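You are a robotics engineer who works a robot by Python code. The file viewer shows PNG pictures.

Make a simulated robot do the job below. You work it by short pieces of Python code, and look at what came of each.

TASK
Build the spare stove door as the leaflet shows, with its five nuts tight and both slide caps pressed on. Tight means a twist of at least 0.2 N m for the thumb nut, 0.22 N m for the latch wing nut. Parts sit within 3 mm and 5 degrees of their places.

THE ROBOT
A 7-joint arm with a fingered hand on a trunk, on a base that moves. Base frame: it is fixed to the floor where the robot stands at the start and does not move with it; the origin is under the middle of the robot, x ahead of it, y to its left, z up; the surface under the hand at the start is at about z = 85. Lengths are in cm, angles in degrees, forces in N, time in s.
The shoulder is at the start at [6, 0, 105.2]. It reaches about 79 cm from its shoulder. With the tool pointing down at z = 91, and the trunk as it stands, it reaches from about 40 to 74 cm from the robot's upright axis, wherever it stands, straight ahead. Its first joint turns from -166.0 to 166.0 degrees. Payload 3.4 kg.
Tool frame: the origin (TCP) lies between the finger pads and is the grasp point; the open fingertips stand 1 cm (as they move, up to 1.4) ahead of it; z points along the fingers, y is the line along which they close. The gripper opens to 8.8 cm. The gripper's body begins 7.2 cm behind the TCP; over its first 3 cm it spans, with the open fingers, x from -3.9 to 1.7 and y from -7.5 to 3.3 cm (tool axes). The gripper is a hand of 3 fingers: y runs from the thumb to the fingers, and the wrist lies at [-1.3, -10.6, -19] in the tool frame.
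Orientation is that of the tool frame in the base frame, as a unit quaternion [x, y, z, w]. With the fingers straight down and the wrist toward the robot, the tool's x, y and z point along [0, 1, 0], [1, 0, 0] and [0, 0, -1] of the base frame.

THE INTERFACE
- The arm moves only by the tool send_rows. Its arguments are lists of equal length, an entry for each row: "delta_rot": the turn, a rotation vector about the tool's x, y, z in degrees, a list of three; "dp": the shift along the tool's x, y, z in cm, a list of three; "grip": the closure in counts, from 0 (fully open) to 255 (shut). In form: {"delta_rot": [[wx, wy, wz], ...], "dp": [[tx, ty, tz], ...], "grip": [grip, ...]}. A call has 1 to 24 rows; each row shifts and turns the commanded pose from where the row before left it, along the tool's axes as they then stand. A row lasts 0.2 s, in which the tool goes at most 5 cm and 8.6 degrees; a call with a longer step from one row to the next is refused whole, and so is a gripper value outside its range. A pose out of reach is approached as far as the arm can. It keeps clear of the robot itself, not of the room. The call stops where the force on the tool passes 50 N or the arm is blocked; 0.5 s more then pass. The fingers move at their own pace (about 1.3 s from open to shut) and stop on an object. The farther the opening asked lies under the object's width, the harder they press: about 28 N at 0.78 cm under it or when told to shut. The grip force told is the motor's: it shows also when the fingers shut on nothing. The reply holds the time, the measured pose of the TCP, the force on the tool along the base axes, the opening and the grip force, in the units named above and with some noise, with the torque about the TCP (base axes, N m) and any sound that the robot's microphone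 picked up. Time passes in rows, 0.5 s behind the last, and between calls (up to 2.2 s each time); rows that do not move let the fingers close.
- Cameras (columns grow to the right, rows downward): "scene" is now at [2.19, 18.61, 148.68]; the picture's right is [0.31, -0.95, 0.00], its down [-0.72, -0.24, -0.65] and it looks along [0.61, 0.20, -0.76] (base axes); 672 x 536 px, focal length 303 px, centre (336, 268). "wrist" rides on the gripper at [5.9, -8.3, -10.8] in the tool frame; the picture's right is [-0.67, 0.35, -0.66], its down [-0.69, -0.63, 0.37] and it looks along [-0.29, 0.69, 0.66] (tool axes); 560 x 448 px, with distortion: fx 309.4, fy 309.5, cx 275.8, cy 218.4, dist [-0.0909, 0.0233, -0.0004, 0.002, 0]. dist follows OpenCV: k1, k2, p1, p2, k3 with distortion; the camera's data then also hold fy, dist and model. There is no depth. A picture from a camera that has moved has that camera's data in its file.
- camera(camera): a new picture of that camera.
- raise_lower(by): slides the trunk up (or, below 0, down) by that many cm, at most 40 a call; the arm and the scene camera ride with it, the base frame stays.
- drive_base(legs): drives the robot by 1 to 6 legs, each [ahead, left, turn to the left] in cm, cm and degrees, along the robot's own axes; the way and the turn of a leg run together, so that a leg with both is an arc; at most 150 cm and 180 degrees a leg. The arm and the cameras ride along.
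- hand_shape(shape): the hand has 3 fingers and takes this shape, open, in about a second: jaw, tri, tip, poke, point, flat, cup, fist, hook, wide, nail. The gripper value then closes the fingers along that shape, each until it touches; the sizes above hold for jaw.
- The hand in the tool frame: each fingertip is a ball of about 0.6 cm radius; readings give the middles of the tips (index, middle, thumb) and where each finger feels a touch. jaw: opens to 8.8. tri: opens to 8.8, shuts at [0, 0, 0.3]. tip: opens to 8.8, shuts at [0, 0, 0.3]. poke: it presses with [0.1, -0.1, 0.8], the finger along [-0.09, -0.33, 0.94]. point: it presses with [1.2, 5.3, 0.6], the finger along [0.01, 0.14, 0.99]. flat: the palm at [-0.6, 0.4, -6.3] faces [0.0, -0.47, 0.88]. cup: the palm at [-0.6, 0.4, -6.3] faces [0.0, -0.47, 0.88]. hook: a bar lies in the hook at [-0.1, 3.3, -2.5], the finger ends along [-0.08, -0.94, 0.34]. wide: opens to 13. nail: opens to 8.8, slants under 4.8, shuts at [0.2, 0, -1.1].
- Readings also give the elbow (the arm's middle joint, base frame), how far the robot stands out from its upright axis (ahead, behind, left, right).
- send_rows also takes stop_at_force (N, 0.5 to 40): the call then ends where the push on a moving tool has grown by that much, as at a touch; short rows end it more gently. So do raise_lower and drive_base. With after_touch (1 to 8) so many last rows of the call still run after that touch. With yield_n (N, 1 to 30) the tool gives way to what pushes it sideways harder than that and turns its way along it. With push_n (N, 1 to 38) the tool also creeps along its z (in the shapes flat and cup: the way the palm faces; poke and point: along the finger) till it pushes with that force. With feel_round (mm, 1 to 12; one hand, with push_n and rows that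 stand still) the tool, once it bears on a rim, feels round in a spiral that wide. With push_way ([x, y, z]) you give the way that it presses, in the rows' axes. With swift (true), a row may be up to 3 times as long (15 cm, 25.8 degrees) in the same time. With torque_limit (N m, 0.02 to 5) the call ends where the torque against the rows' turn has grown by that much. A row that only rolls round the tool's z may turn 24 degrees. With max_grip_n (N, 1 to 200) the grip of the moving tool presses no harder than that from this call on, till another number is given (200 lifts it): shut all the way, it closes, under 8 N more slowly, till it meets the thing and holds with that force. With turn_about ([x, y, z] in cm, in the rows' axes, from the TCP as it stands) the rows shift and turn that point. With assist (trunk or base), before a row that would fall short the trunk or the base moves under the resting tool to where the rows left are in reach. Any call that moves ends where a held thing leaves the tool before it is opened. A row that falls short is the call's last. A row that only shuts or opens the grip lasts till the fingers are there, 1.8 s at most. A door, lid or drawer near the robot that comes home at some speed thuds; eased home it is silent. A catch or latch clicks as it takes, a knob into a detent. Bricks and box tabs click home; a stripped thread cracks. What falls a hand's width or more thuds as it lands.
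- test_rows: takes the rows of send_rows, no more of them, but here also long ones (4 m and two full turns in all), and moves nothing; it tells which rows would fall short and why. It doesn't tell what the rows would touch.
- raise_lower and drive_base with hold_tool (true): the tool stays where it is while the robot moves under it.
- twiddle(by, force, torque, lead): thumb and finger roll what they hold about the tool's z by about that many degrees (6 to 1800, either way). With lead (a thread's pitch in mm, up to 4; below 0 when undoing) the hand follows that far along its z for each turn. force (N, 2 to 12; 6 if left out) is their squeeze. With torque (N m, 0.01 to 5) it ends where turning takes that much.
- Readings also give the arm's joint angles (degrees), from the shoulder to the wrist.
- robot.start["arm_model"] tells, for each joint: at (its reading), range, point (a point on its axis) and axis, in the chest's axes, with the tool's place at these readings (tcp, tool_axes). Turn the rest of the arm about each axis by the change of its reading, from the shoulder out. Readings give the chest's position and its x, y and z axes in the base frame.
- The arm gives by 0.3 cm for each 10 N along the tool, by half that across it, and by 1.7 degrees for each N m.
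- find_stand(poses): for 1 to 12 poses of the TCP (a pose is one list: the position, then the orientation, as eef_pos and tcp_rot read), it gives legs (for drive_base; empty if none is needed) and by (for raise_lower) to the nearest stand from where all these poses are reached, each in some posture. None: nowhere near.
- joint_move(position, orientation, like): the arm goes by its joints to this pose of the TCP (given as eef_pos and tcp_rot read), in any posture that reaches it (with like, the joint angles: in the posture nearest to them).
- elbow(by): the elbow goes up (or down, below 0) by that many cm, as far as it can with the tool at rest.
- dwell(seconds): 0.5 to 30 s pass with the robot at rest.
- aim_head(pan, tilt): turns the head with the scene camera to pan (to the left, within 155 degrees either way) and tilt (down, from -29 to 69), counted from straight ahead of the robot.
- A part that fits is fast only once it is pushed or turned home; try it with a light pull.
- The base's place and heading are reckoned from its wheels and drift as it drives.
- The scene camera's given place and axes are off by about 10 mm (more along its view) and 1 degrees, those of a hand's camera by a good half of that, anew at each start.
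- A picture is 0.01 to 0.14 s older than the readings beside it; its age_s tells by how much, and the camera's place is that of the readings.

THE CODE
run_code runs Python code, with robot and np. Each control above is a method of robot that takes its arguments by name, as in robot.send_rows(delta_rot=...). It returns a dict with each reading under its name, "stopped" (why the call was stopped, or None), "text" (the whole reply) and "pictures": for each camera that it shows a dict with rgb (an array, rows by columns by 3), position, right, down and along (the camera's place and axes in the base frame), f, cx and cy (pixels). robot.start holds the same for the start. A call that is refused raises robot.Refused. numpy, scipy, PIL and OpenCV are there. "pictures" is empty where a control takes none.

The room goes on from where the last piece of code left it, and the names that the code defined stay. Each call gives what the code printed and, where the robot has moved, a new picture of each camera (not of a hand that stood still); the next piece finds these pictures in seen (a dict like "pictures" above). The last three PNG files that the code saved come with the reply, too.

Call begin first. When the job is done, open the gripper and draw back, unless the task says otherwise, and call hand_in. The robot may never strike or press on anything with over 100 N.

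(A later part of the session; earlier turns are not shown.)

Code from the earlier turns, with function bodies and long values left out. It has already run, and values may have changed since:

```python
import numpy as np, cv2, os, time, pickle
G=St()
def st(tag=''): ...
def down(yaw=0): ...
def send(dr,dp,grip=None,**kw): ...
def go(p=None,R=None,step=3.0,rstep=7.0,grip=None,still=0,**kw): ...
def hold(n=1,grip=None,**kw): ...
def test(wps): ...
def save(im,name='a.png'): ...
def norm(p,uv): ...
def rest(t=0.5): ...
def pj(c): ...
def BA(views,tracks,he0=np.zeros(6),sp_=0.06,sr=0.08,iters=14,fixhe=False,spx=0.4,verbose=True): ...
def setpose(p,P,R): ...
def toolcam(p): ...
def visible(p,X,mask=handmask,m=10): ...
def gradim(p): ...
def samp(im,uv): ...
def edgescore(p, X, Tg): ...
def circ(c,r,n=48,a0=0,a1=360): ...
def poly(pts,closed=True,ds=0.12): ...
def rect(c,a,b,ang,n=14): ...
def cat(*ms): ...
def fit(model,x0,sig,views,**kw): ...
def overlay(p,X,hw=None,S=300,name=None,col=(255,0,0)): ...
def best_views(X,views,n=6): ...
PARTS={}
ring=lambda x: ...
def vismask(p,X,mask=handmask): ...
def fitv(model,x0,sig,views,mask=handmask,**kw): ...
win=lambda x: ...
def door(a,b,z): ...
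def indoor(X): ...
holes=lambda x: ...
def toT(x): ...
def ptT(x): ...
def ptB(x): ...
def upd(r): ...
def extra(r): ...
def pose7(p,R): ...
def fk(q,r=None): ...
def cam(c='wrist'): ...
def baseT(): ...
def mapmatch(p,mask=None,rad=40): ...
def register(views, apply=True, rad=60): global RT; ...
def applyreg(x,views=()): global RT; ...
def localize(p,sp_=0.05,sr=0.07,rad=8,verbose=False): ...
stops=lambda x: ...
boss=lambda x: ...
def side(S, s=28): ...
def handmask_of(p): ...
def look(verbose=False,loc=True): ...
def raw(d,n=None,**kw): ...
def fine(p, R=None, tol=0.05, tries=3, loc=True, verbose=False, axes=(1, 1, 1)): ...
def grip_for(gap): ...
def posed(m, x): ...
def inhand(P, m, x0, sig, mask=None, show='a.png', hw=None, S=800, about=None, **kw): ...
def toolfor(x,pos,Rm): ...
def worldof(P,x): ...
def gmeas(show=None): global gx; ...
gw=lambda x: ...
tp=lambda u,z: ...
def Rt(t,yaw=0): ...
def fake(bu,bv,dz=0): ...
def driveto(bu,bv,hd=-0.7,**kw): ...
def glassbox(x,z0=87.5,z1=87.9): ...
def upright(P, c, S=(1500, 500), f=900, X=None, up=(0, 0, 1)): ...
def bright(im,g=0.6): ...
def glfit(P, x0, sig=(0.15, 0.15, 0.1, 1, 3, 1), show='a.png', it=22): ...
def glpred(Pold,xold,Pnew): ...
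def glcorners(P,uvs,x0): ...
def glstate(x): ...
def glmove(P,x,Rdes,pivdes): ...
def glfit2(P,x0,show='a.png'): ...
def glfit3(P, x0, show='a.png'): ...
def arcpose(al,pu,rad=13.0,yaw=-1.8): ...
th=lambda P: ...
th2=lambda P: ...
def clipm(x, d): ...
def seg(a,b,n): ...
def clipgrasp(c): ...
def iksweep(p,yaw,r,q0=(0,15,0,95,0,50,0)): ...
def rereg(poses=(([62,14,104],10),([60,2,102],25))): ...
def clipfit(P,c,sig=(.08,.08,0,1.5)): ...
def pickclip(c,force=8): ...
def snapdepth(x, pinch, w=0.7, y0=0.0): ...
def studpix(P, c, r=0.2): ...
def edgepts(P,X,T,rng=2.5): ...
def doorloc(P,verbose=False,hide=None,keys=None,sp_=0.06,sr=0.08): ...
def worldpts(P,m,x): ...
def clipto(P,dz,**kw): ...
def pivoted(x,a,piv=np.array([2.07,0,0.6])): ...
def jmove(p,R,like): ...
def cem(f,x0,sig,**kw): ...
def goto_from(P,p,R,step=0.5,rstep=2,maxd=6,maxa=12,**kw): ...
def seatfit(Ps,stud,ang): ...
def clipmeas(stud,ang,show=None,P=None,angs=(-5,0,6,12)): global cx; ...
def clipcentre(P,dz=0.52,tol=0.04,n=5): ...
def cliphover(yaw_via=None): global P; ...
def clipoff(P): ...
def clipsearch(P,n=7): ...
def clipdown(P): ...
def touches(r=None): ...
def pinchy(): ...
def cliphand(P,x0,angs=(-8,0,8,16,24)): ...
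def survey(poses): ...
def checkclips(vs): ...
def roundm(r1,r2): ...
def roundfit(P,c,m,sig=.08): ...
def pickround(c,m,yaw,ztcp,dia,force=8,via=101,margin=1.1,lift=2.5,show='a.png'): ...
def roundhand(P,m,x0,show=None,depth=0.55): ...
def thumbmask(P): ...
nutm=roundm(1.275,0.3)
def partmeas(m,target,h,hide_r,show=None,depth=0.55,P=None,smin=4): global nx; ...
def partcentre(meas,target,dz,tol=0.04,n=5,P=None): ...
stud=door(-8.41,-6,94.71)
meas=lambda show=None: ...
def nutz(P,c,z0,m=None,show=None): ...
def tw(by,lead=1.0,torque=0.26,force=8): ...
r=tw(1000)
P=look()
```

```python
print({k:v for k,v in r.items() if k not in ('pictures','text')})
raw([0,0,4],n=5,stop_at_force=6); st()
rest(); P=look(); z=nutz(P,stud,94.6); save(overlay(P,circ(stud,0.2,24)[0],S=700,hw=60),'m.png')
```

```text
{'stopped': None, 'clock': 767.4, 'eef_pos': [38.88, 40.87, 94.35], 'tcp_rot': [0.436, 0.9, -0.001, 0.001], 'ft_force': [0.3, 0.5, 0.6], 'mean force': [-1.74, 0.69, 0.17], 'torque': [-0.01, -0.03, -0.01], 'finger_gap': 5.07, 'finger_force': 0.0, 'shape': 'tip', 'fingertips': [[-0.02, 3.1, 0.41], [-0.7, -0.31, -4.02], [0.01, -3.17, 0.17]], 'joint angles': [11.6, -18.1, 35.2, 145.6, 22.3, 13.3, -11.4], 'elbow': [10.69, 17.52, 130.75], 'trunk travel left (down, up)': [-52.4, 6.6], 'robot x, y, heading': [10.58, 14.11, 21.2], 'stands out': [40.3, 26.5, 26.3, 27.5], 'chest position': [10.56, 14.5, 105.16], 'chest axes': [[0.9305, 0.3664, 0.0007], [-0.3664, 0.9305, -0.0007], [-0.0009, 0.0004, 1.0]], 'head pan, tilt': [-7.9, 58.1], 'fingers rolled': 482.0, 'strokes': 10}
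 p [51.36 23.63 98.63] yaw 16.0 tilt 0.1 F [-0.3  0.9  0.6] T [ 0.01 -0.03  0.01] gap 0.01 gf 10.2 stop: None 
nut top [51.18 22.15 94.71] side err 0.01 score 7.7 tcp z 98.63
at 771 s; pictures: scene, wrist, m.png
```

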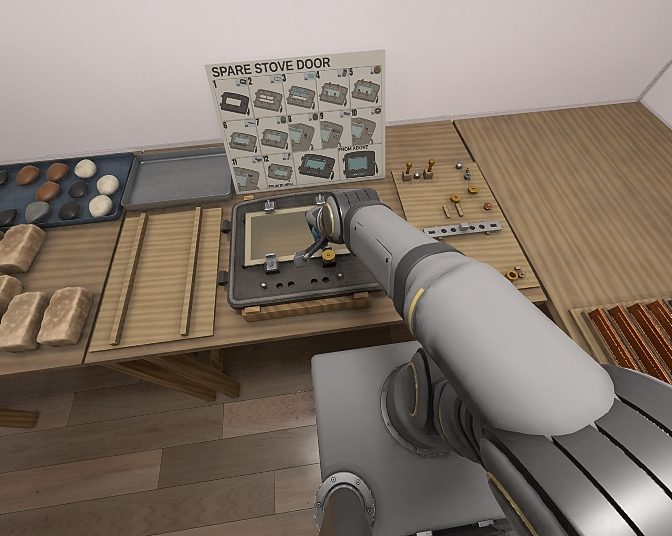

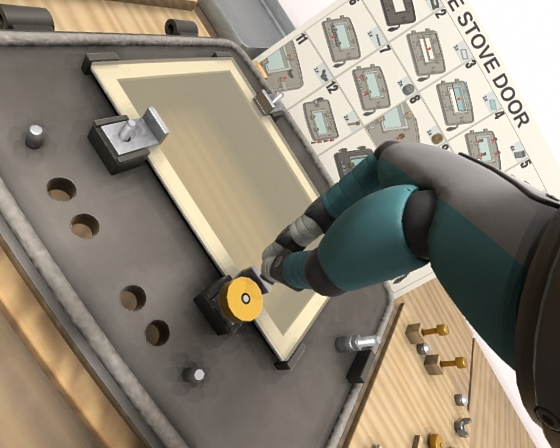

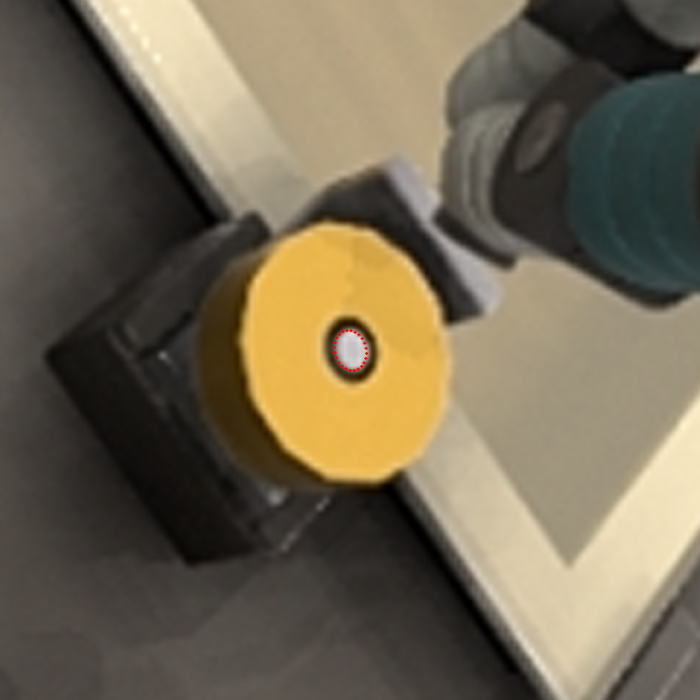

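```python
def tqmean(n=4):
    T=[];F=[]
    for i in range(n): rest(0.5); T.append(G.tq.copy()); F.append(G.fm.copy())
    return np.mean(T,0),np.mean(F,0)
def ontop(c,yaw,ztcp,ztop,dia=2.6,m=None):
    m=m or nutm; R=down(yaw)
    hold(1,grip=grip_for(dia+1.0))
    go([c[0],c[1],ztcp+3.5],R,stop_at_force=8); assert not G.r['stopped']
    rest(); P=look(); z=nutz(P,c,ztop)
    goto_from(P,np.r_[c[:2],ztcp],R,step=0.7,stop_at_force=3); st()
    rest(); P=look(); z=nutz(P,c,ztop); e=np.r_[c[:2],ztcp]-P['tp']; print('err',e.round(2),G.q)
    assert np.abs(e).max()<0.5
    if np.abs(e).max()>0.08: raw(e,n=1)
    return P
P=ontop(stud,115,94.45,94.7)
T0,F0=tqmean(); print(T0,F0)
hold(1,grip=grip_for(2.95)); hold(2,grip=255,max_grip_n=20); st(); print(tqmean())
```

```text
nut top [51.23 22.14 94.66] side err 0.05 score 6.6 tcp z 97.63
 p [51.19 22.22 94.58] yaw 114.8 tilt 0.2 F [-0.1  0.1 -0.2] T [0.03 0.02 0.02] gap 3.54 gf 0.0 stop: None 
nut top [51.2  22.14 94.7 ] side err 0.02 score 5.8 tcp z 94.58
err [ 0.    0.05 -0.06] [ -14.    13.1   -8.6  114.7   38.6   71.9 -129.1]
[-0.009  0.004  0.005] [ 0.1    0.027 -0.052]
 p [51.24 22.25 94.57] yaw 114.8 tilt 0.2 F [1.5 1.8 0.1] T [ 0.02  0.03 -0.06] gap 1.86 gf 19.9 stop: None mean force: [-0.15, 0.19, 0.03] | touch: [[0.1, 1.18, 0.24], -, [-0.08, -1.23, 0.3]]
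(array([ 0.043, -0.015, -0.045]), array([ 2.672,  1.642, -0.05 ]))
at 785 s; pictures: scene, wrist
```

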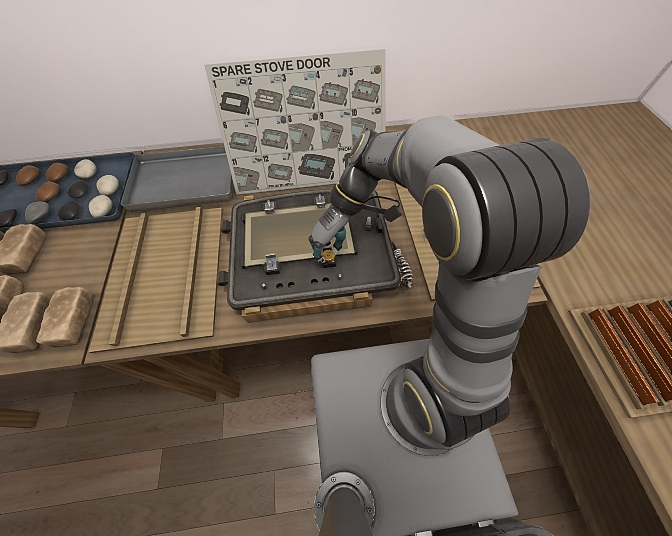

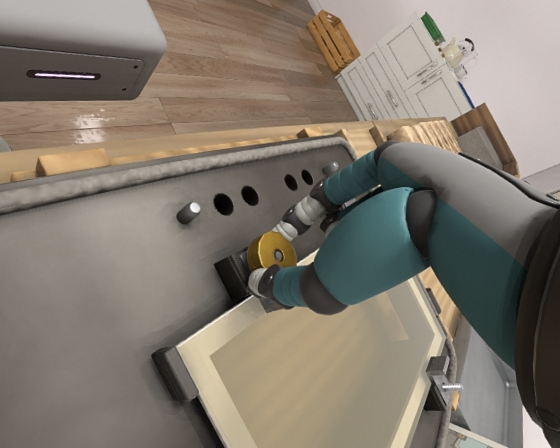

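```python
def yawof(): return np.degrees(np.arctan2(G.R[1,1],G.R[0,1]))
def tighten(T=0.28,step=5,n=10,verbose=True):
    for k in range(n):
        send([[0,0,step/2]]*2,[[0,0,0]]*2); t=[G.tq[2]]; rest(0.5); t.append(G.tq[2]); tz=np.mean(t)
        if verbose: print('yaw %.1f tz'%yawof(),np.round(t,3),'F',G.fm.round(1),'tips',np.round(G.tips[0],2),np.round(G.tips[2],2),'gf',G.r['finger_force'],G.r.get('sound',''))
        if tz>T or touches()[2] is None: break
    return tz
tighten()
P=look(); nutz(P,stud,94.7,show='m.png')
```

```text
yaw 110.2 tz [0.08 0.12] F [ 2.8 -0.9  0.9] tips [0.31 1.58 0.26] [-0.04 -1.61  0.15] gf 19.9 
yaw 105.5 tz [0.23 0.17] F [1.6 0.3 1.6] tips [0.13 1.56 0.32] [-0.08 -1.62  0.2 ] gf 19.9 
yaw 100.4 tz [0.25 0.32] F [ 1.9 -0.8  1.5] tips [0.13 1.56 0.32] [-0.08 -1.62  0.2 ] gf 19.6 
nut top [51.16 22.15 94.69] side err 0.02 score 6.2 tcp z 94.41
at 789 s; pictures: scene, wrist, m.png
```

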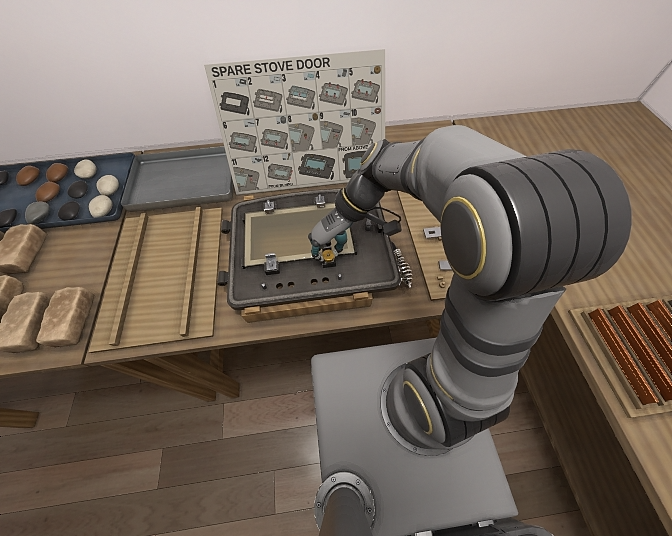

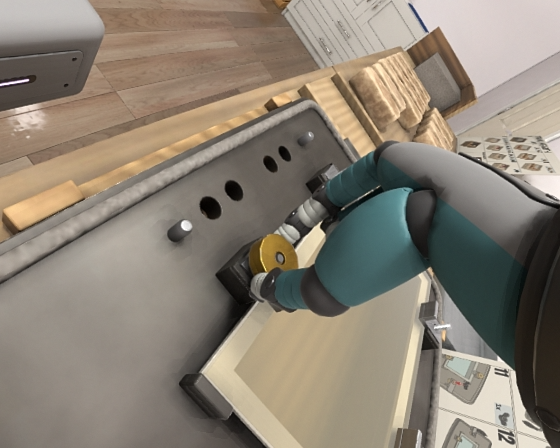

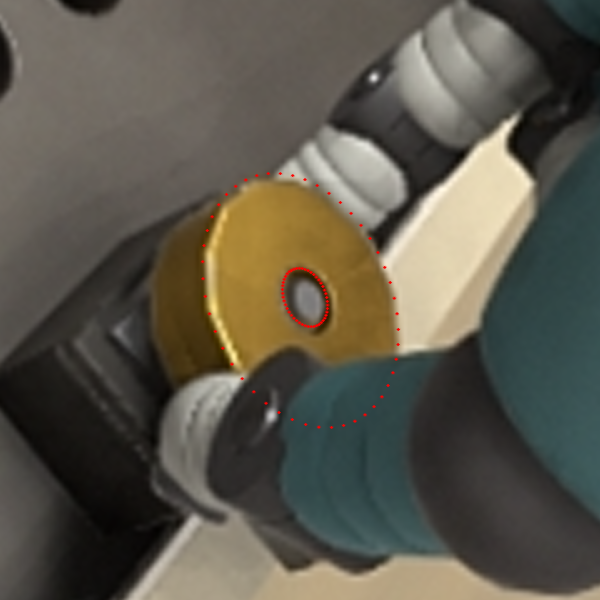

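```python
T=[]
for i in range(8): rest(0.5); T.append(G.tq[2])
print(np.round(T,3),np.mean(T),G.fm)
```

```text
[0.24 0.23 0.28 0.26 0.26 0.26 0.24 0.28] 0.25625 [2.826 0.463 0.76 ]
at 793 s; pictures: scene, wrist
```

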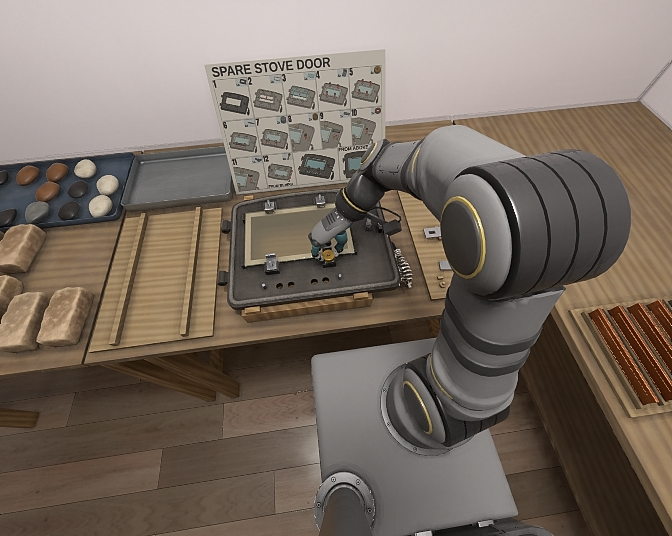

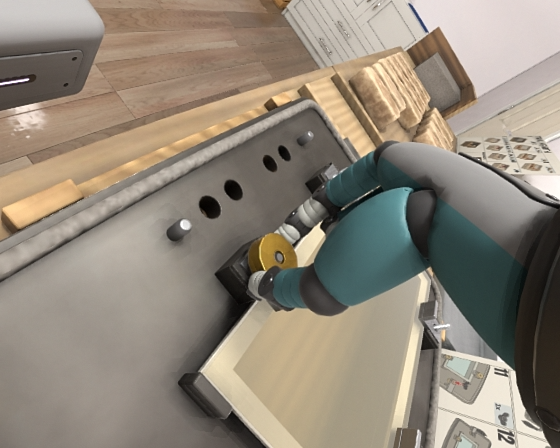

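```python
def tzm(n=6):
    T=[]
    for i in range(n): rest(0.5); T.append(G.tq[2])
    return float(np.mean(T))
send([[0,0,1.5]]*2,[[0,0,0]]*2); print(tzm(),yawof(),G.r.get('sound'))
hold(2,grip=grip_for(3.7)); st(); raw([0,0,5],n=5,stop_at_force=5); st()
rest(); P=look(); nutz(P,stud,94.7,show='m.png')
print(PARTS)
```

```text
0.2849999999999999 97.63687642965876 None
 p [51.26 22.33 94.41] yaw 97.2 tilt 0.4 F [-0.8 -0.3 -0.5] T [0.   0.01 0.  ] gap 3.56 gf 0.1 stop: None mean force: [0.2, 0.37, 0.43]
 p [51.24 22.46 99.48] yaw 97.2 tilt 0.4 F [ 0.5 -0.2 -0.1] T [-0.01  0.02 -0.01] gap 3.56 gf 0.0 stop: None 
nut top [51.2  22.14 94.72] side err 0.02 score 7.3 tcp z 99.47
{'nutA': array([72.866, -7.481, 87.297,  1.28 ,  0.293]), 'nutB': array([ 68.571, -13.905,  87.366,   1.271,   0.301]), 'nutC': array([ 70.736, -19.512,  87.338,   1.277,   0.286]), 'nutD': array([43.67 , -6.408, 87.318,  1.267,  0.32 ]), 'bush': array([ 44.109, -18.012,  87.552,   1.13 ,   0.721]), 'washer': array([ 64.679, -21.294,  86.928,   1.091,   0.456]), 'sNR': array([51.17 , 22.138, 94.704,  0.205]), 'sFR': array([68.   , 21.915, 94.677,  0.199]), 'sNL': array([51.347, 34.142, 94.726,  0.199]), 'sFL': array([68.152, 33.914, 94.721,  0.194]), 'pR': array([47.164, 20.389, 92.73 ,  0.271]), 'pL': array([47.368, 35.971, 92.716,  0.278]), 'spin': array([58.955, 12.009, 95.341,  0.301])}
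at 801 s; pictures: scene, wrist, m.png
```

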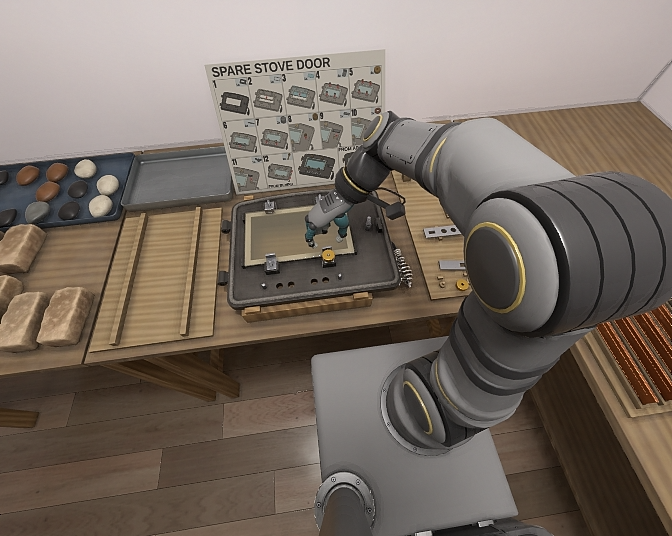

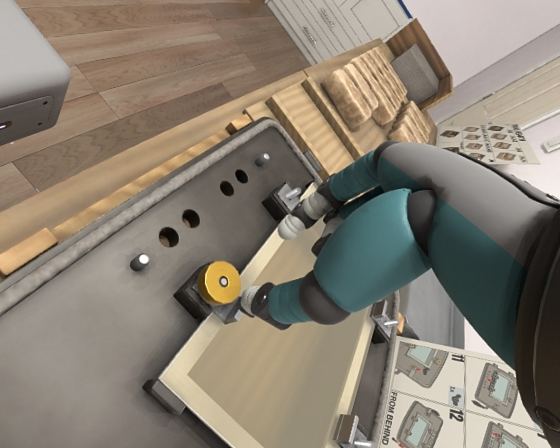

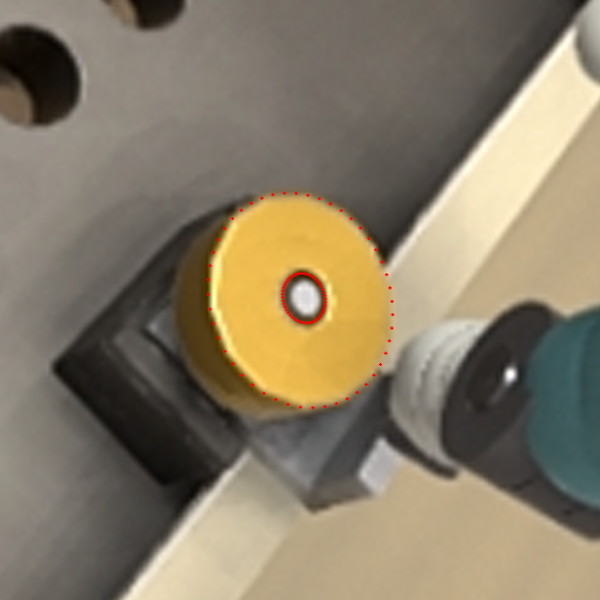

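```python
NH=1.38
c=PARTS['nutC'][:3].copy(); c[2]=87.33
print(test([(np.r_[c[:2],101],down(45)),(np.r_[c[:2],87.1],down(45))]))
raw([0,0,2],n=1)
P,nx=pickround(c,nutm,45,87.12,2.6,force=10)
```

```text
would fall short: row 1, 2 (row 1: the arm is stretched; short by 2.3 cm and 2.0 degrees; another posture of the arm reaches the last pose; with assist the robot looks for a place from which the rows are in reach)
fingertips at the last pose, as now bent (base frame): [[74.0, 10.3, 86.7], [73.6, 7.4, 91.2], [72.1, 5.8, 86.9]]
part [ 70.772 -19.483  87.33 ] 6.8 [ 32.9  69.6 -28.2  29.   63.5  86.5 -94.6]
part [ 70.75  -19.497  87.33 ] 6.4
 p [ 70.67 -19.51  87.08] yaw 45.2 tilt 0.7 F [-0.3  0.4  0.2] T [ 0.03 -0.01 -0.02] gap 3.56 gf 0.1 stop: None 
err [-0.042  0.049  0.004] 6.4
 p [ 70.67 -19.53  87.06] yaw 45.2 tilt 0.6 F [-0.4  0.1 -0.3] T [-0.01  0.02  0.01] gap 1.97 gf 9.8 stop: None mean force: [-0.11, 0.27, -0.03] | touch: [[0.03, 1.21, 0.26], -, [0.12, -1.13, 0.2]]
 p [ 70.6  -19.49  89.43] yaw 45.2 tilt 0.6 F [ 0.2 -0.3 -0.1] T [-0.02 -0.04  0.  ] gap 1.97 gf 9.8 stop: None mean force: [0.3, 0.03, -0.51] | touch: [[-0.04, 1.18, 0.28], -, [0.1, -1.16, 0.21]]
in hand [-0.01   0.079  0.225 -2.536  0.112 -0.   ] 6.2
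at 819 s; pictures: scene, wrist, a.png
```

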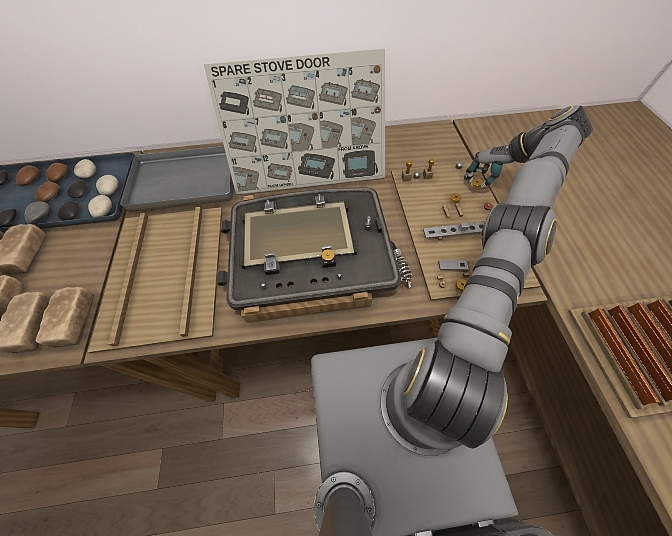

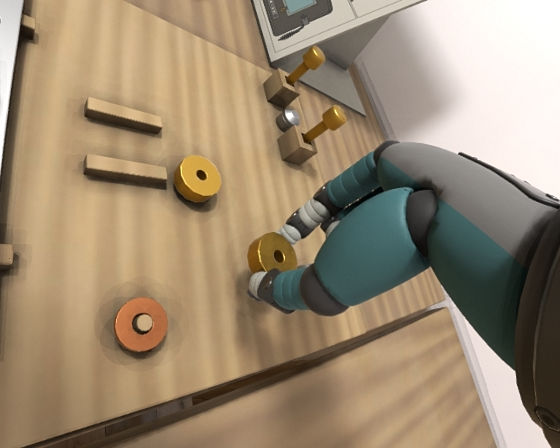

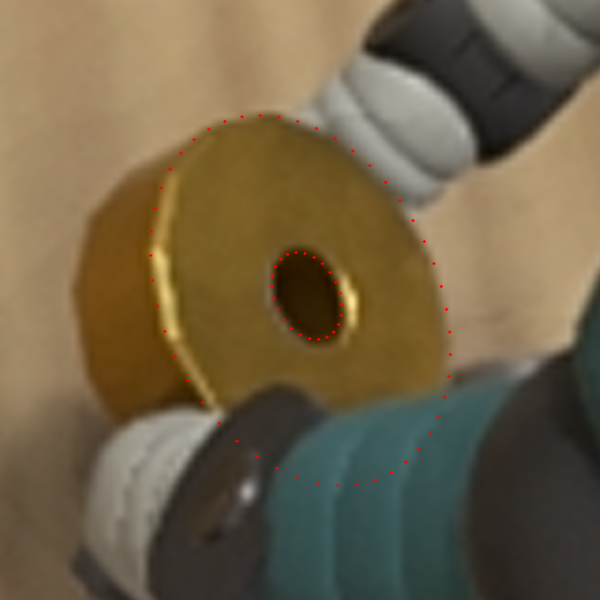

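```python
stud=door(8.41,-6,94.71)
print(test([(np.array([67,-17,98.]),down(45)),(np.array([66,0,101.]),down(70)),(stud+[0,0,5],down(100)),(stud+[0,0,0],down(100))]))
go([67,-17,98],down(45)); go([66,0,101],down(70),step=4); go(stud+[0,0,5],down(100),step=4); st()
go(stud+[0,0,2.5],down(100),step=1,stop_at_force=4)
P=partcentre(meas,stud,0.25,tol=0.05); P=meas('m.png'); print(G.q)
```

```text
every row is in reach
fingertips at the last pose, as now bent (base frame): [[54.3, 46.9, 94.4], [55.8, 45.8, 99.7], [56.0, 44.3, 94.6]]
 p [68.02 21.53 99.76] yaw 99.7 tilt 0.6 F [-0.1  0.4 -0.2] T [ 0.01 -0.    0.02] gap 1.98 gf 9.6 stop: None touch: [[0.04, 1.19, 0.31], -, [0.1, -1.18, 0.22]]
hand [-0.    0.1   0.26 -2.21  1.15 -0.  ] 6.8 | bottom-target [-0.08  0.06  1.38] tilt [-2.6  0.9] F [-0.3 -0.1 -0.3] T [0.02 0.01 0.  ] loc [-0.01 -0.02  0.  ]
hand [-0.02  0.06  0.22 -2.92  0.19  0.  ] 6.6 | bottom-target [0.14 0.02 0.14] tilt [-3.1 -0.2] F [ 0.1  0.1 -0.7] T [0.01 0.02 0.  ] loc [ 0.02 -0.06 -0.05]
hand [-0.01  0.06  0.22 -3.28  0.33  0.  ] 6.4 | bottom-target [ 0.05 -0.01  0.29] tilt [-3.5 -0.1] F [ 0.1 -0.6  0. ] T [ 0.01  0.03 -0.02] loc [ 0.01 -0.01 -0.13]
hand [-0.03  0.07  0.24 -3.32  0.38  0.  ] 6.6 | bottom-target [ 0.04 -0.03  0.32] tilt [-3.5 -0. ] F [ 0.4 -0.1 -0.7] T [ 0.03 -0.01 -0.03] loc [ 0.01 -0.01 -0.13]
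[  -9.6   41.3  -10.5   69.1   43.8   81.  -111.3]
at 830 s; pictures: scene, wrist, m.png
```

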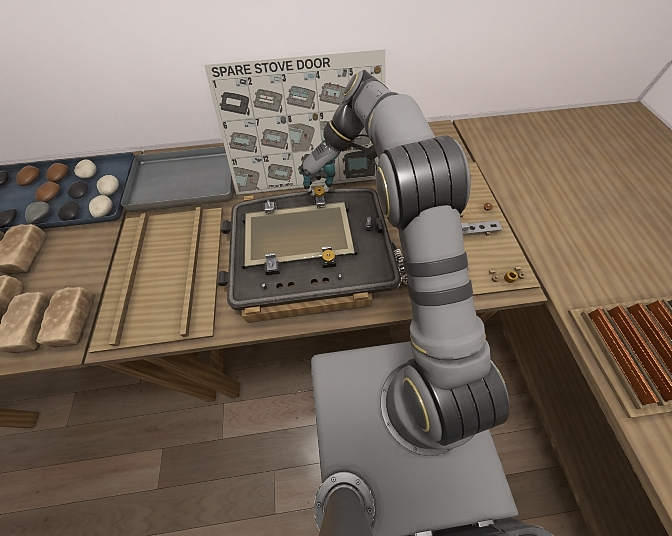

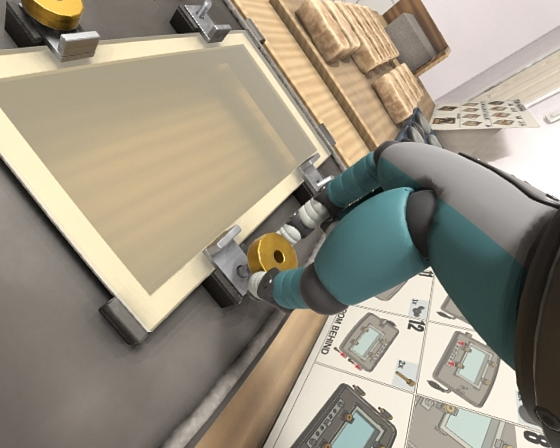

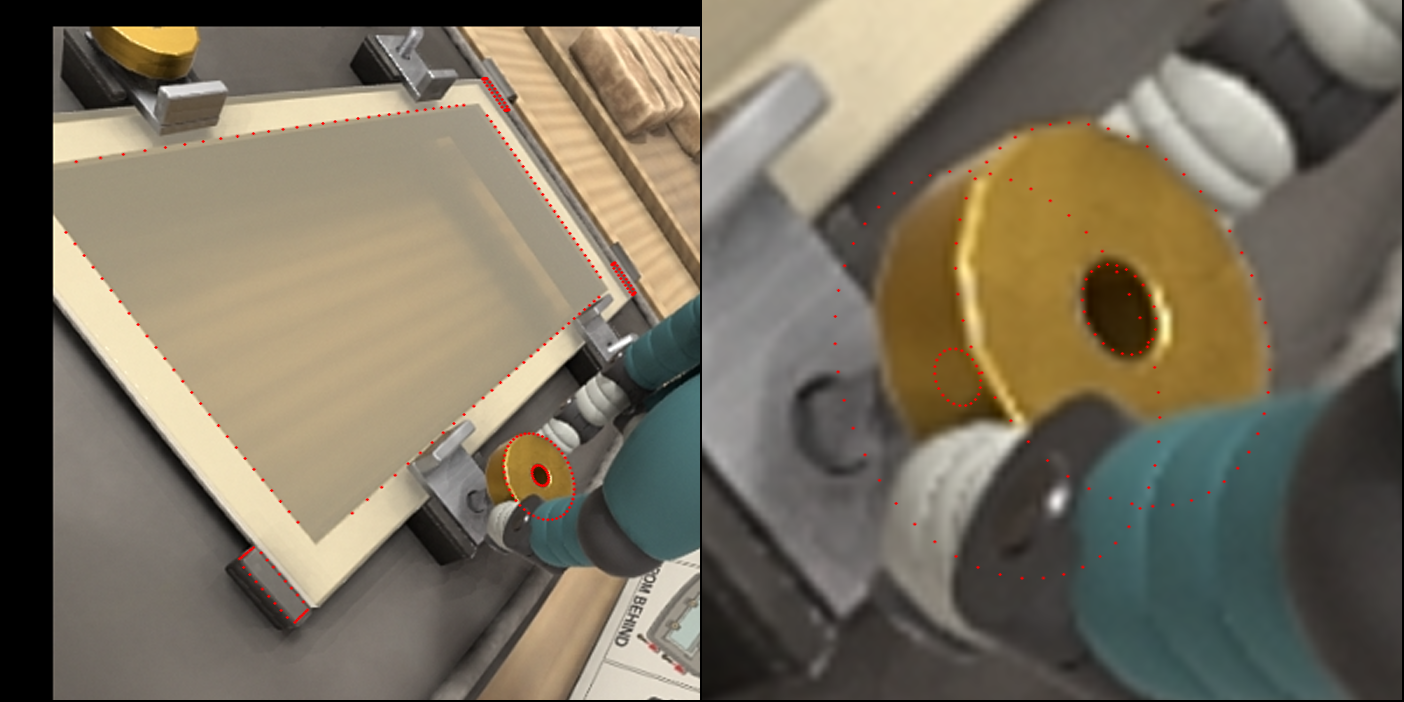

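```python
raw([-0.02,0,-0.7],n=7,stop_at_force=2.0); st(); P=meas()
if not G.fm[2]>1.0:
    e=stud-P['bot']; raw([e[0]*.6,e[1]*.6,-1.02+e[2]],n=6,stop_at_force=2.0); st()
P=meas('m.png')
```

```text
p [68.02 21.9  95.55] yaw 100.4 tilt 0.3 F [ 0.1  0.4 -0.4] T [0.   0.01 0.02] gap 1.87 gf 10.2 stop: None touch: [[0.04, 1.22, 0.26], -, [0.14, -1.23, 0.34]]
hand [-0.02  0.07  0.24 -2.93 -0.13 -0.  ] 6.7 | bottom-target [ 0.02 -0.05 -0.31] tilt [-3.1 -0.5] F [-0.2  0.  -0.3] T [ 0.    0.   -0.01] loc [-0.01  0.01 -0.03]
 p [68.03 22.04 94.78] yaw 100.2 tilt 0.3 F [-0.2 -0.8  1.2] T [-0.03 -0.01  0.01] gap 1.86 gf 10.0 stop: None touch: [[0.06, 1.16, 0.33], -, [0.13, -1.29, 0.36]]
hand [-0.08  0.08  0.28 -1.72 -0.42 -0.  ] 6.6 | bottom-target [ 0.02  0.   -1.  ] tilt [-1.8 -0.6] F [ 0.  -1.2  0.5] T [-0.   -0.01  0.01] loc [-0.01 -0.02 -0.06]
at 834 s; pictures: scene, wrist, m.png
```

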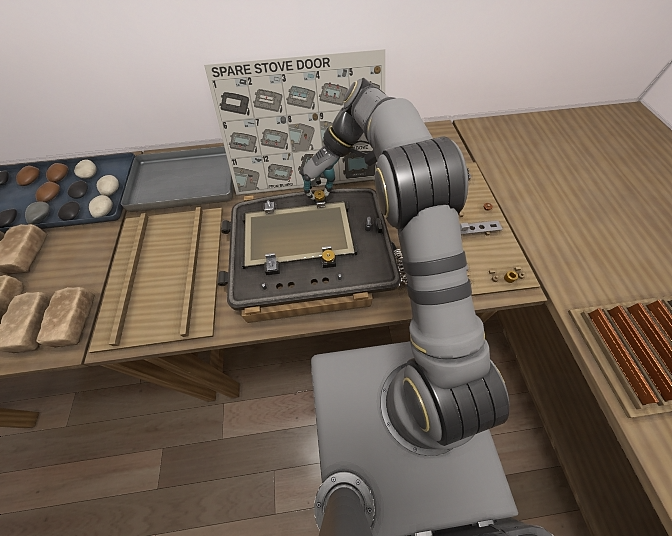

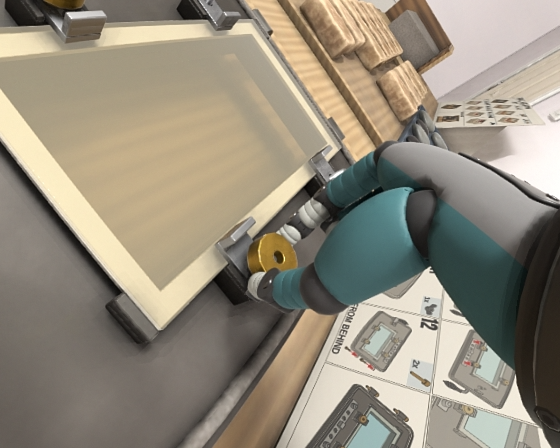

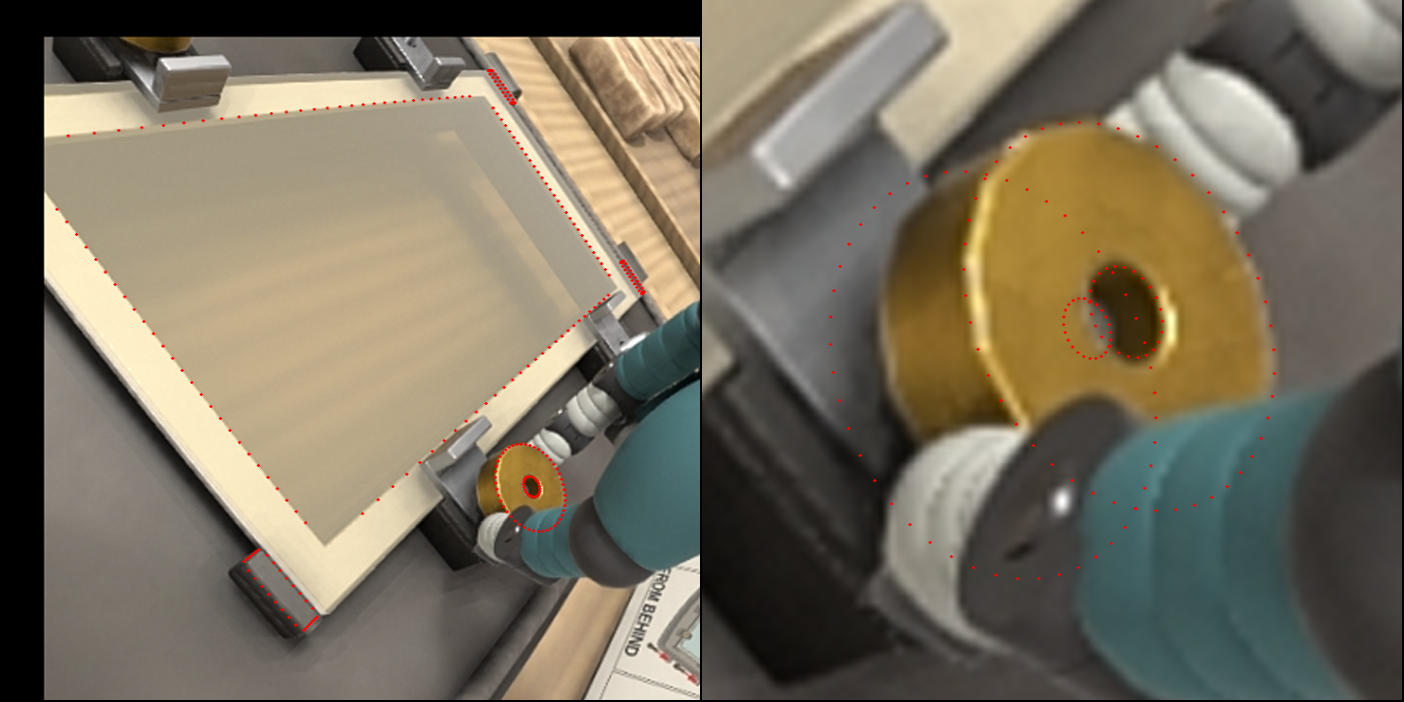

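```python
def tw(by,lead=1.0,torque=0.08,force=8):
    r=upd(robot.twiddle(by=by,lead=lead,torque=torque,force=force)); G.grip=grip_for(3.3); st(); return r
send([[0,0,5]]*2,[[0,0,0]]*2,push_n=2.5); st()
r=tw(1000); rest(); P=look(); z=nutz(P,stud,94.8,show='m.png')
```

```text
p [67.99 22.04 94.75] yaw 90.3 tilt 0.2 F [-0.3 -1.4  1.1] T [-0.01 -0.01  0.03] gap 1.86 gf 9.7 stop: None touch: [[-0.04, 1.07, 0.24], -, [-0.01, -1.32, 0.3]]
 p [68.02 22.1  94.54] yaw 90.3 tilt 0.3 F [ 0.4 -0.5 -0.2] T [ 0.   -0.02  0.02] gap 2.27 gf 0.0 stop: None fingers rolled: 1001.0 | strokes: 25
nut top [67.99 21.93 94.72] side err 0.01 score 5.9 tcp z 94.54
at 885 s; pictures: scene, wrist, m.png
```

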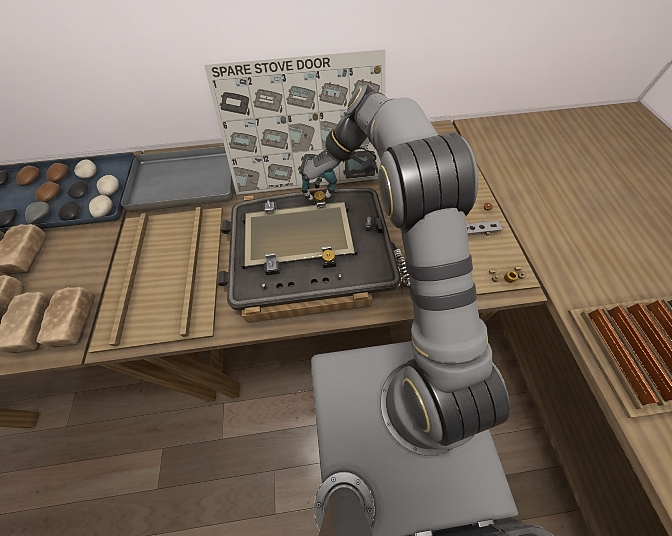

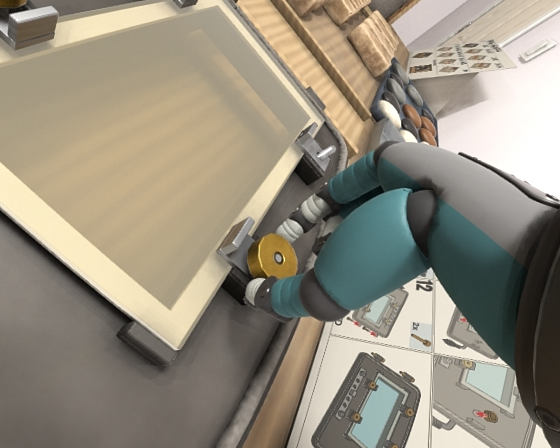

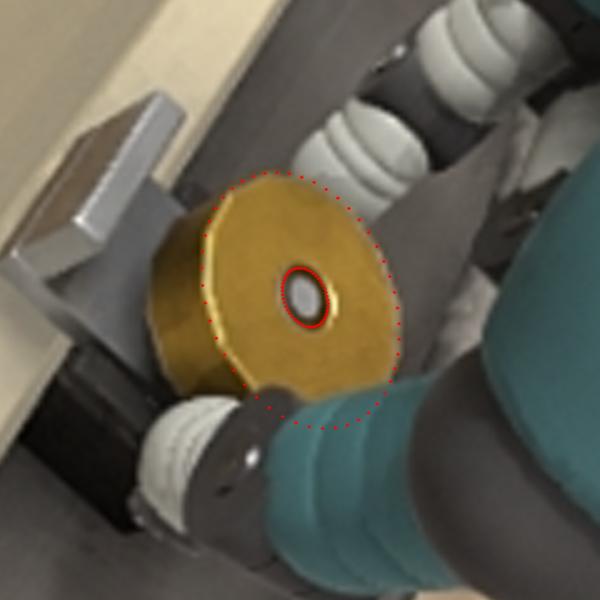

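```python
def regrip(c,yaw,ztcp=94.48,ztop=94.7,dia=2.6,force=20):
    hold(1,grip=grip_for(dia+1.0)); go(G.p.copy(),down(yaw),rstep=8,stop_at_force=5)
    rest(); P=look(); z=nutz(P,c,ztop); e=np.r_[c[:2],ztcp]-P['tp']; assert np.abs(e).max()<0.6,e
    if np.abs(e).max()>0.06: raw(e,n=1)
    hold(1,grip=grip_for(dia+0.35),max_grip_n=force); hold(2,grip=255,max_grip_n=force); st()
    assert touches()[0] is not None and touches()[2] is not None
def finishnut(c,y0=120,y1=62,T=0.285,strokes=4):
    for s in range(strokes):
        regrip(c,y0); log=[]
        while yawof()>y1+4:
            step=5 if (not log or log[-1]<0.2) else 2.5
            send([[0,0,step/2]]*2,[[0,0,0]]*2); t=G.tq[2]; 
            if t>0.1: t=tzm(2)
            if t>0.22: t=(t+2*tzm(4))/3
            log.append(round(t,3))
            if G.r.get('sound'): print(G.r['sound'])
            assert touches()[2] is not None and G.gap>1.5
            if t>T-0.01:
                print(log,'TIGHT at yaw %.0f'%yawof(),G.fm.round(1)); return True
        print(log)
    return False
ok=finishnut(stud); P=look(); nutz(P,stud,94.7,show='m.png')
```

```text
nut top [68.01 21.92 94.72] side err 0.01 score 6.0 tcp z 94.41
 p [68.12 22.09 94.49] yaw 120.2 tilt 0.3 F [1.1 1.5 0.5] T [0.04 0.03 0.04] gap 1.86 gf 20.3 stop: None mean force: [-0.03, 0.92, -0.17] | touch: [[0.2, 1.2, 0.29], -, [0.03, -1.25, 0.23]]
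[np.float64(0.0), np.float64(0.02), np.float64(-0.01), np.float64(0.0), np.float64(0.02), np.float64(0.04), np.float64(0.01), np.float64(0.01), np.float64(0.04), np.float64(0.02), np.float64(0.01)]
nut top [68.   21.92 94.72] side err 0.00 score 5.5 tcp z 94.52
 p [68.02 21.98 94.47] yaw 119.8 tilt 0.3 F [-1.5  0.4 -0.6] T [-0.    0.02  0.03] gap 1.68 gf 20.2 stop: None mean force: [-0.35, 0.12, -0.27] | touch: [[-0.04, 1.19, 0.24], -, [-0.1, -1.31, 0.22]]
[np.float64(0.01), np.float64(-0.03), np.float64(0.03), np.float64(0.03), np.float64(0.05), np.float64(0.01), np.float64(0.03), np.float64(0.0), np.float64(0.01), np.float64(0.05), np.float64(0.04)]
nut top [68.   21.92 94.7 ] side err 0.01 score 5.7 tcp z 94.43
 p [67.91 22.   94.4 ] yaw 119.6 tilt 0.1 F [-0.6  0.1 -0.2] T [ 0.01 -0.01  0.05] gap 1.95 gf 20.0 stop: None mean force: [-0.09, 0.34, 0.04] | touch: [[0.18, 1.25, 0.24], -, [-0.2, -1.24, 0.21]]
[np.float64(0.01), np.float64(0.02), np.float64(0.03), np.float64(0.09), np.float64(0.05), np.float64(0.07), np.float64(0.07), 0.105, 0.13, 0.11, 0.14]
nut top [68.01 21.92 94.69] side err 0.01 score 5.7 tcp z 94.56
 p [68.03 22.02 94.52] yaw 119.9 tilt 0.1 F [ 0.9  0.8 -1.3] T [ 0.03 -0.03 -0.01] gap 1.72 gf 20.7 stop: None mean force: [0.04, 0.5, -0.23] | touch: [[-0.02, 1.15, 0.33], -, [0.08, -1.31, 0.23]]
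[np.float64(0.03), np.float64(0.06), np.float64(0.05), np.float64(0.1), 0.185, 0.165, 0.18, 0.205, 0.2, 0.212, 0.18, 0.24, 0.247]
nut top [67.97 21.96 94.67] side err 0.04 score 5.2 tcp z 94.61
at 965 s; pictures: scene, wrist, m.png
```

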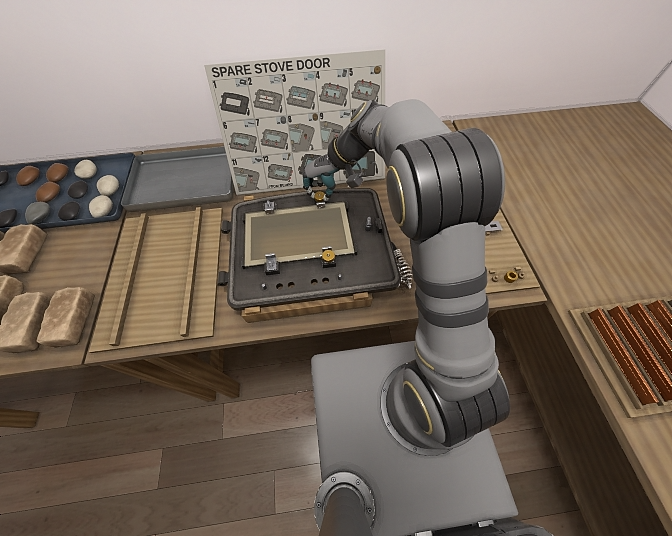

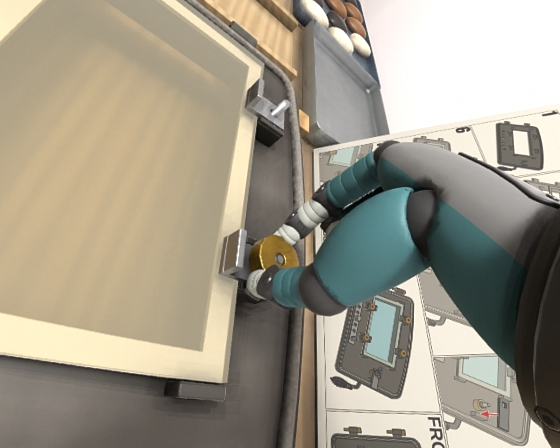

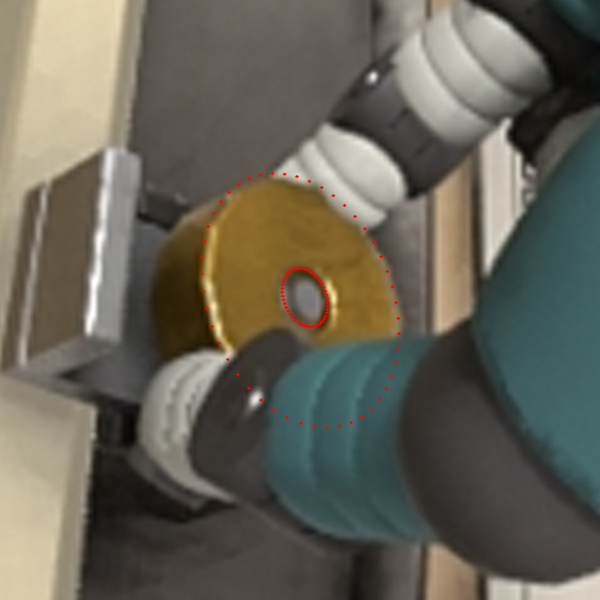

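```python
print(G.tips, G.r['finger_force'], touches())
ok=finishnut(stud,strokes=1); P=look(); nutz(P,stud,94.7,show='m.png'); print(G.tips)
```

```text
[[ 0.13  1.41  0.31]
 [-0.65 -0.16 -4.87]
 [ 0.17 -1.59  0.2 ]] 20.0 [array([0.07, 1.16, 0.26]), None, array([ 0.21, -1.33,  0.14])]
nut top [68.01 21.92 94.68] side err 0.02 score 5.7 tcp z 94.59
 p [68.02 21.99 94.56] yaw 119.8 tilt 0.1 F [1.  0.  0.8] T [ 0.01 -0.04  0.01] gap 1.66 gf 19.9 stop: None mean force: [0.01, -0.16, 0.15] | touch: [[-0.04, 1.14, 0.3], -, [0.02, -1.26, 0.19]]
[np.float64(0.06), np.float64(0.07), 0.255, 0.252, 0.275, 0.275, 0.285] TIGHT at yaw 95 [1.  1.3 0.3]
nut top [68.01 21.92 94.69] side err 0.01 score 5.7 tcp z 94.51
[[ 0.12  1.45  0.42]
 [-0.65 -0.14 -4.97]
 [ 0.11 -1.6   0.34]]
at 993 s; pictures: scene, wrist, m.png
```

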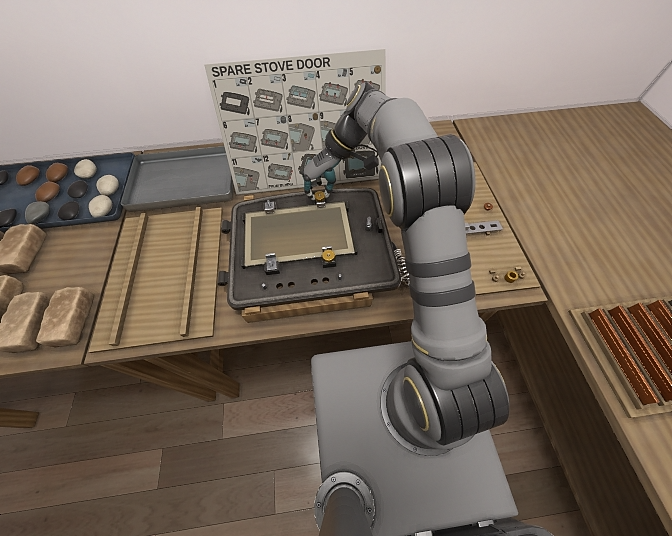

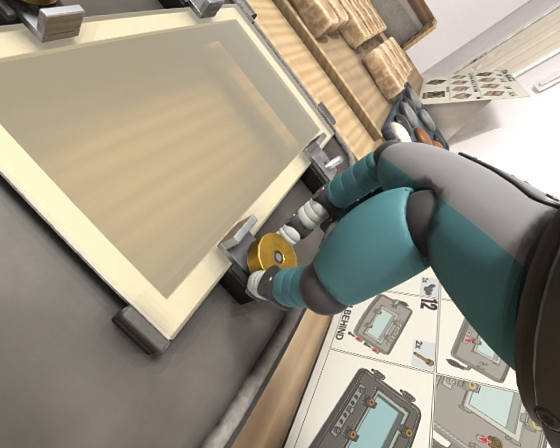

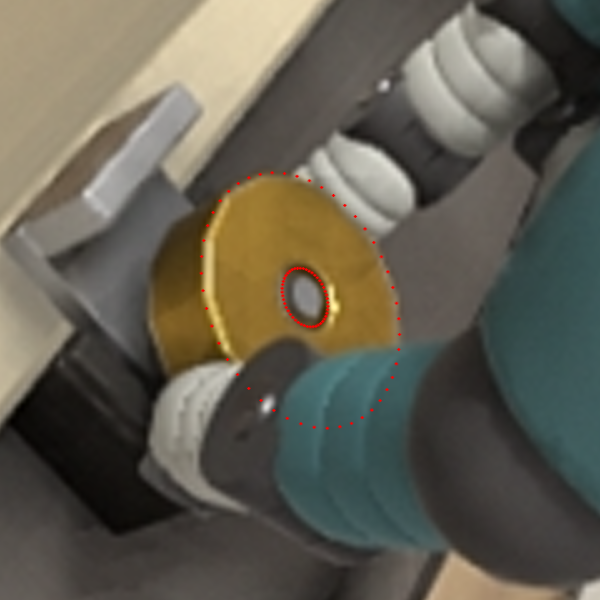

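```python
hold(2,grip=grip_for(3.7)); raw([0,0,6],n=5,stop_at_force=5); st()
c=PARTS['nutB'][:3].copy(); c[2]=87.33
print(test([(np.r_[c[:2],99],down(60)),(np.r_[c[:2],87.1],down(60))]))
P,nx=pickround(c,nutm,60,87.12,2.6,force=10,via=99)
```

```text
p [ 68.1   22.06 100.51] yaw 94.8 tilt 0.2 F [-0.6  0.5 -0.5] T [ 0.01 -0.    0.03] gap 3.56 gf 0.0 stop: None 
every row is in reach
fingertips at the last pose, as now bent (base frame): [[69.5, 15.2, 86.6], [69.8, 12.3, 91.0], [68.8, 10.2, 86.7]]
part [ 68.589 -13.936  87.33 ] 7.0 [  28.1   59.   -21.    48.    53.7   87.2 -110.4]
part [ 68.575 -13.923  87.33 ] 6.6
 p [ 68.75 -13.83  87.19] yaw 60.2 tilt 0.3 F [-0.2  0.7 -0.5] T [ 0.01 -0.02  0.07] gap 3.56 gf 0.0 stop: None 
err [-0.079 -0.074 -0.016] 6.5
 p [ 68.76 -13.84  87.15] yaw 60.2 tilt 0.3 F [-0.3 -0.6  0.8] T [ 0.03 -0.    0.  ] gap 2.11 gf 10.3 stop: None mean force: [-0.06, 0.06, -0.37] | touch: [[-0.05, 1.2, 0.31], -, [0.06, -1.15, 0.15]]
 p [ 68.72 -13.83  89.52] yaw 60.2 tilt 0.3 F [-0.4  0.4  1.4] T [0.02 0.01 0.02] gap 2.11 gf 9.7 stop: None mean force: [-0.03, 0.0, -0.34] | touch: [[0.01, 1.13, 0.28], -, [0.01, -1.16, 0.26]]
in hand [-0.017  0.001  0.191 -0.543 -0.066 -0.   ] 6.8
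at 1014 s; pictures: scene, wrist, a.png
```

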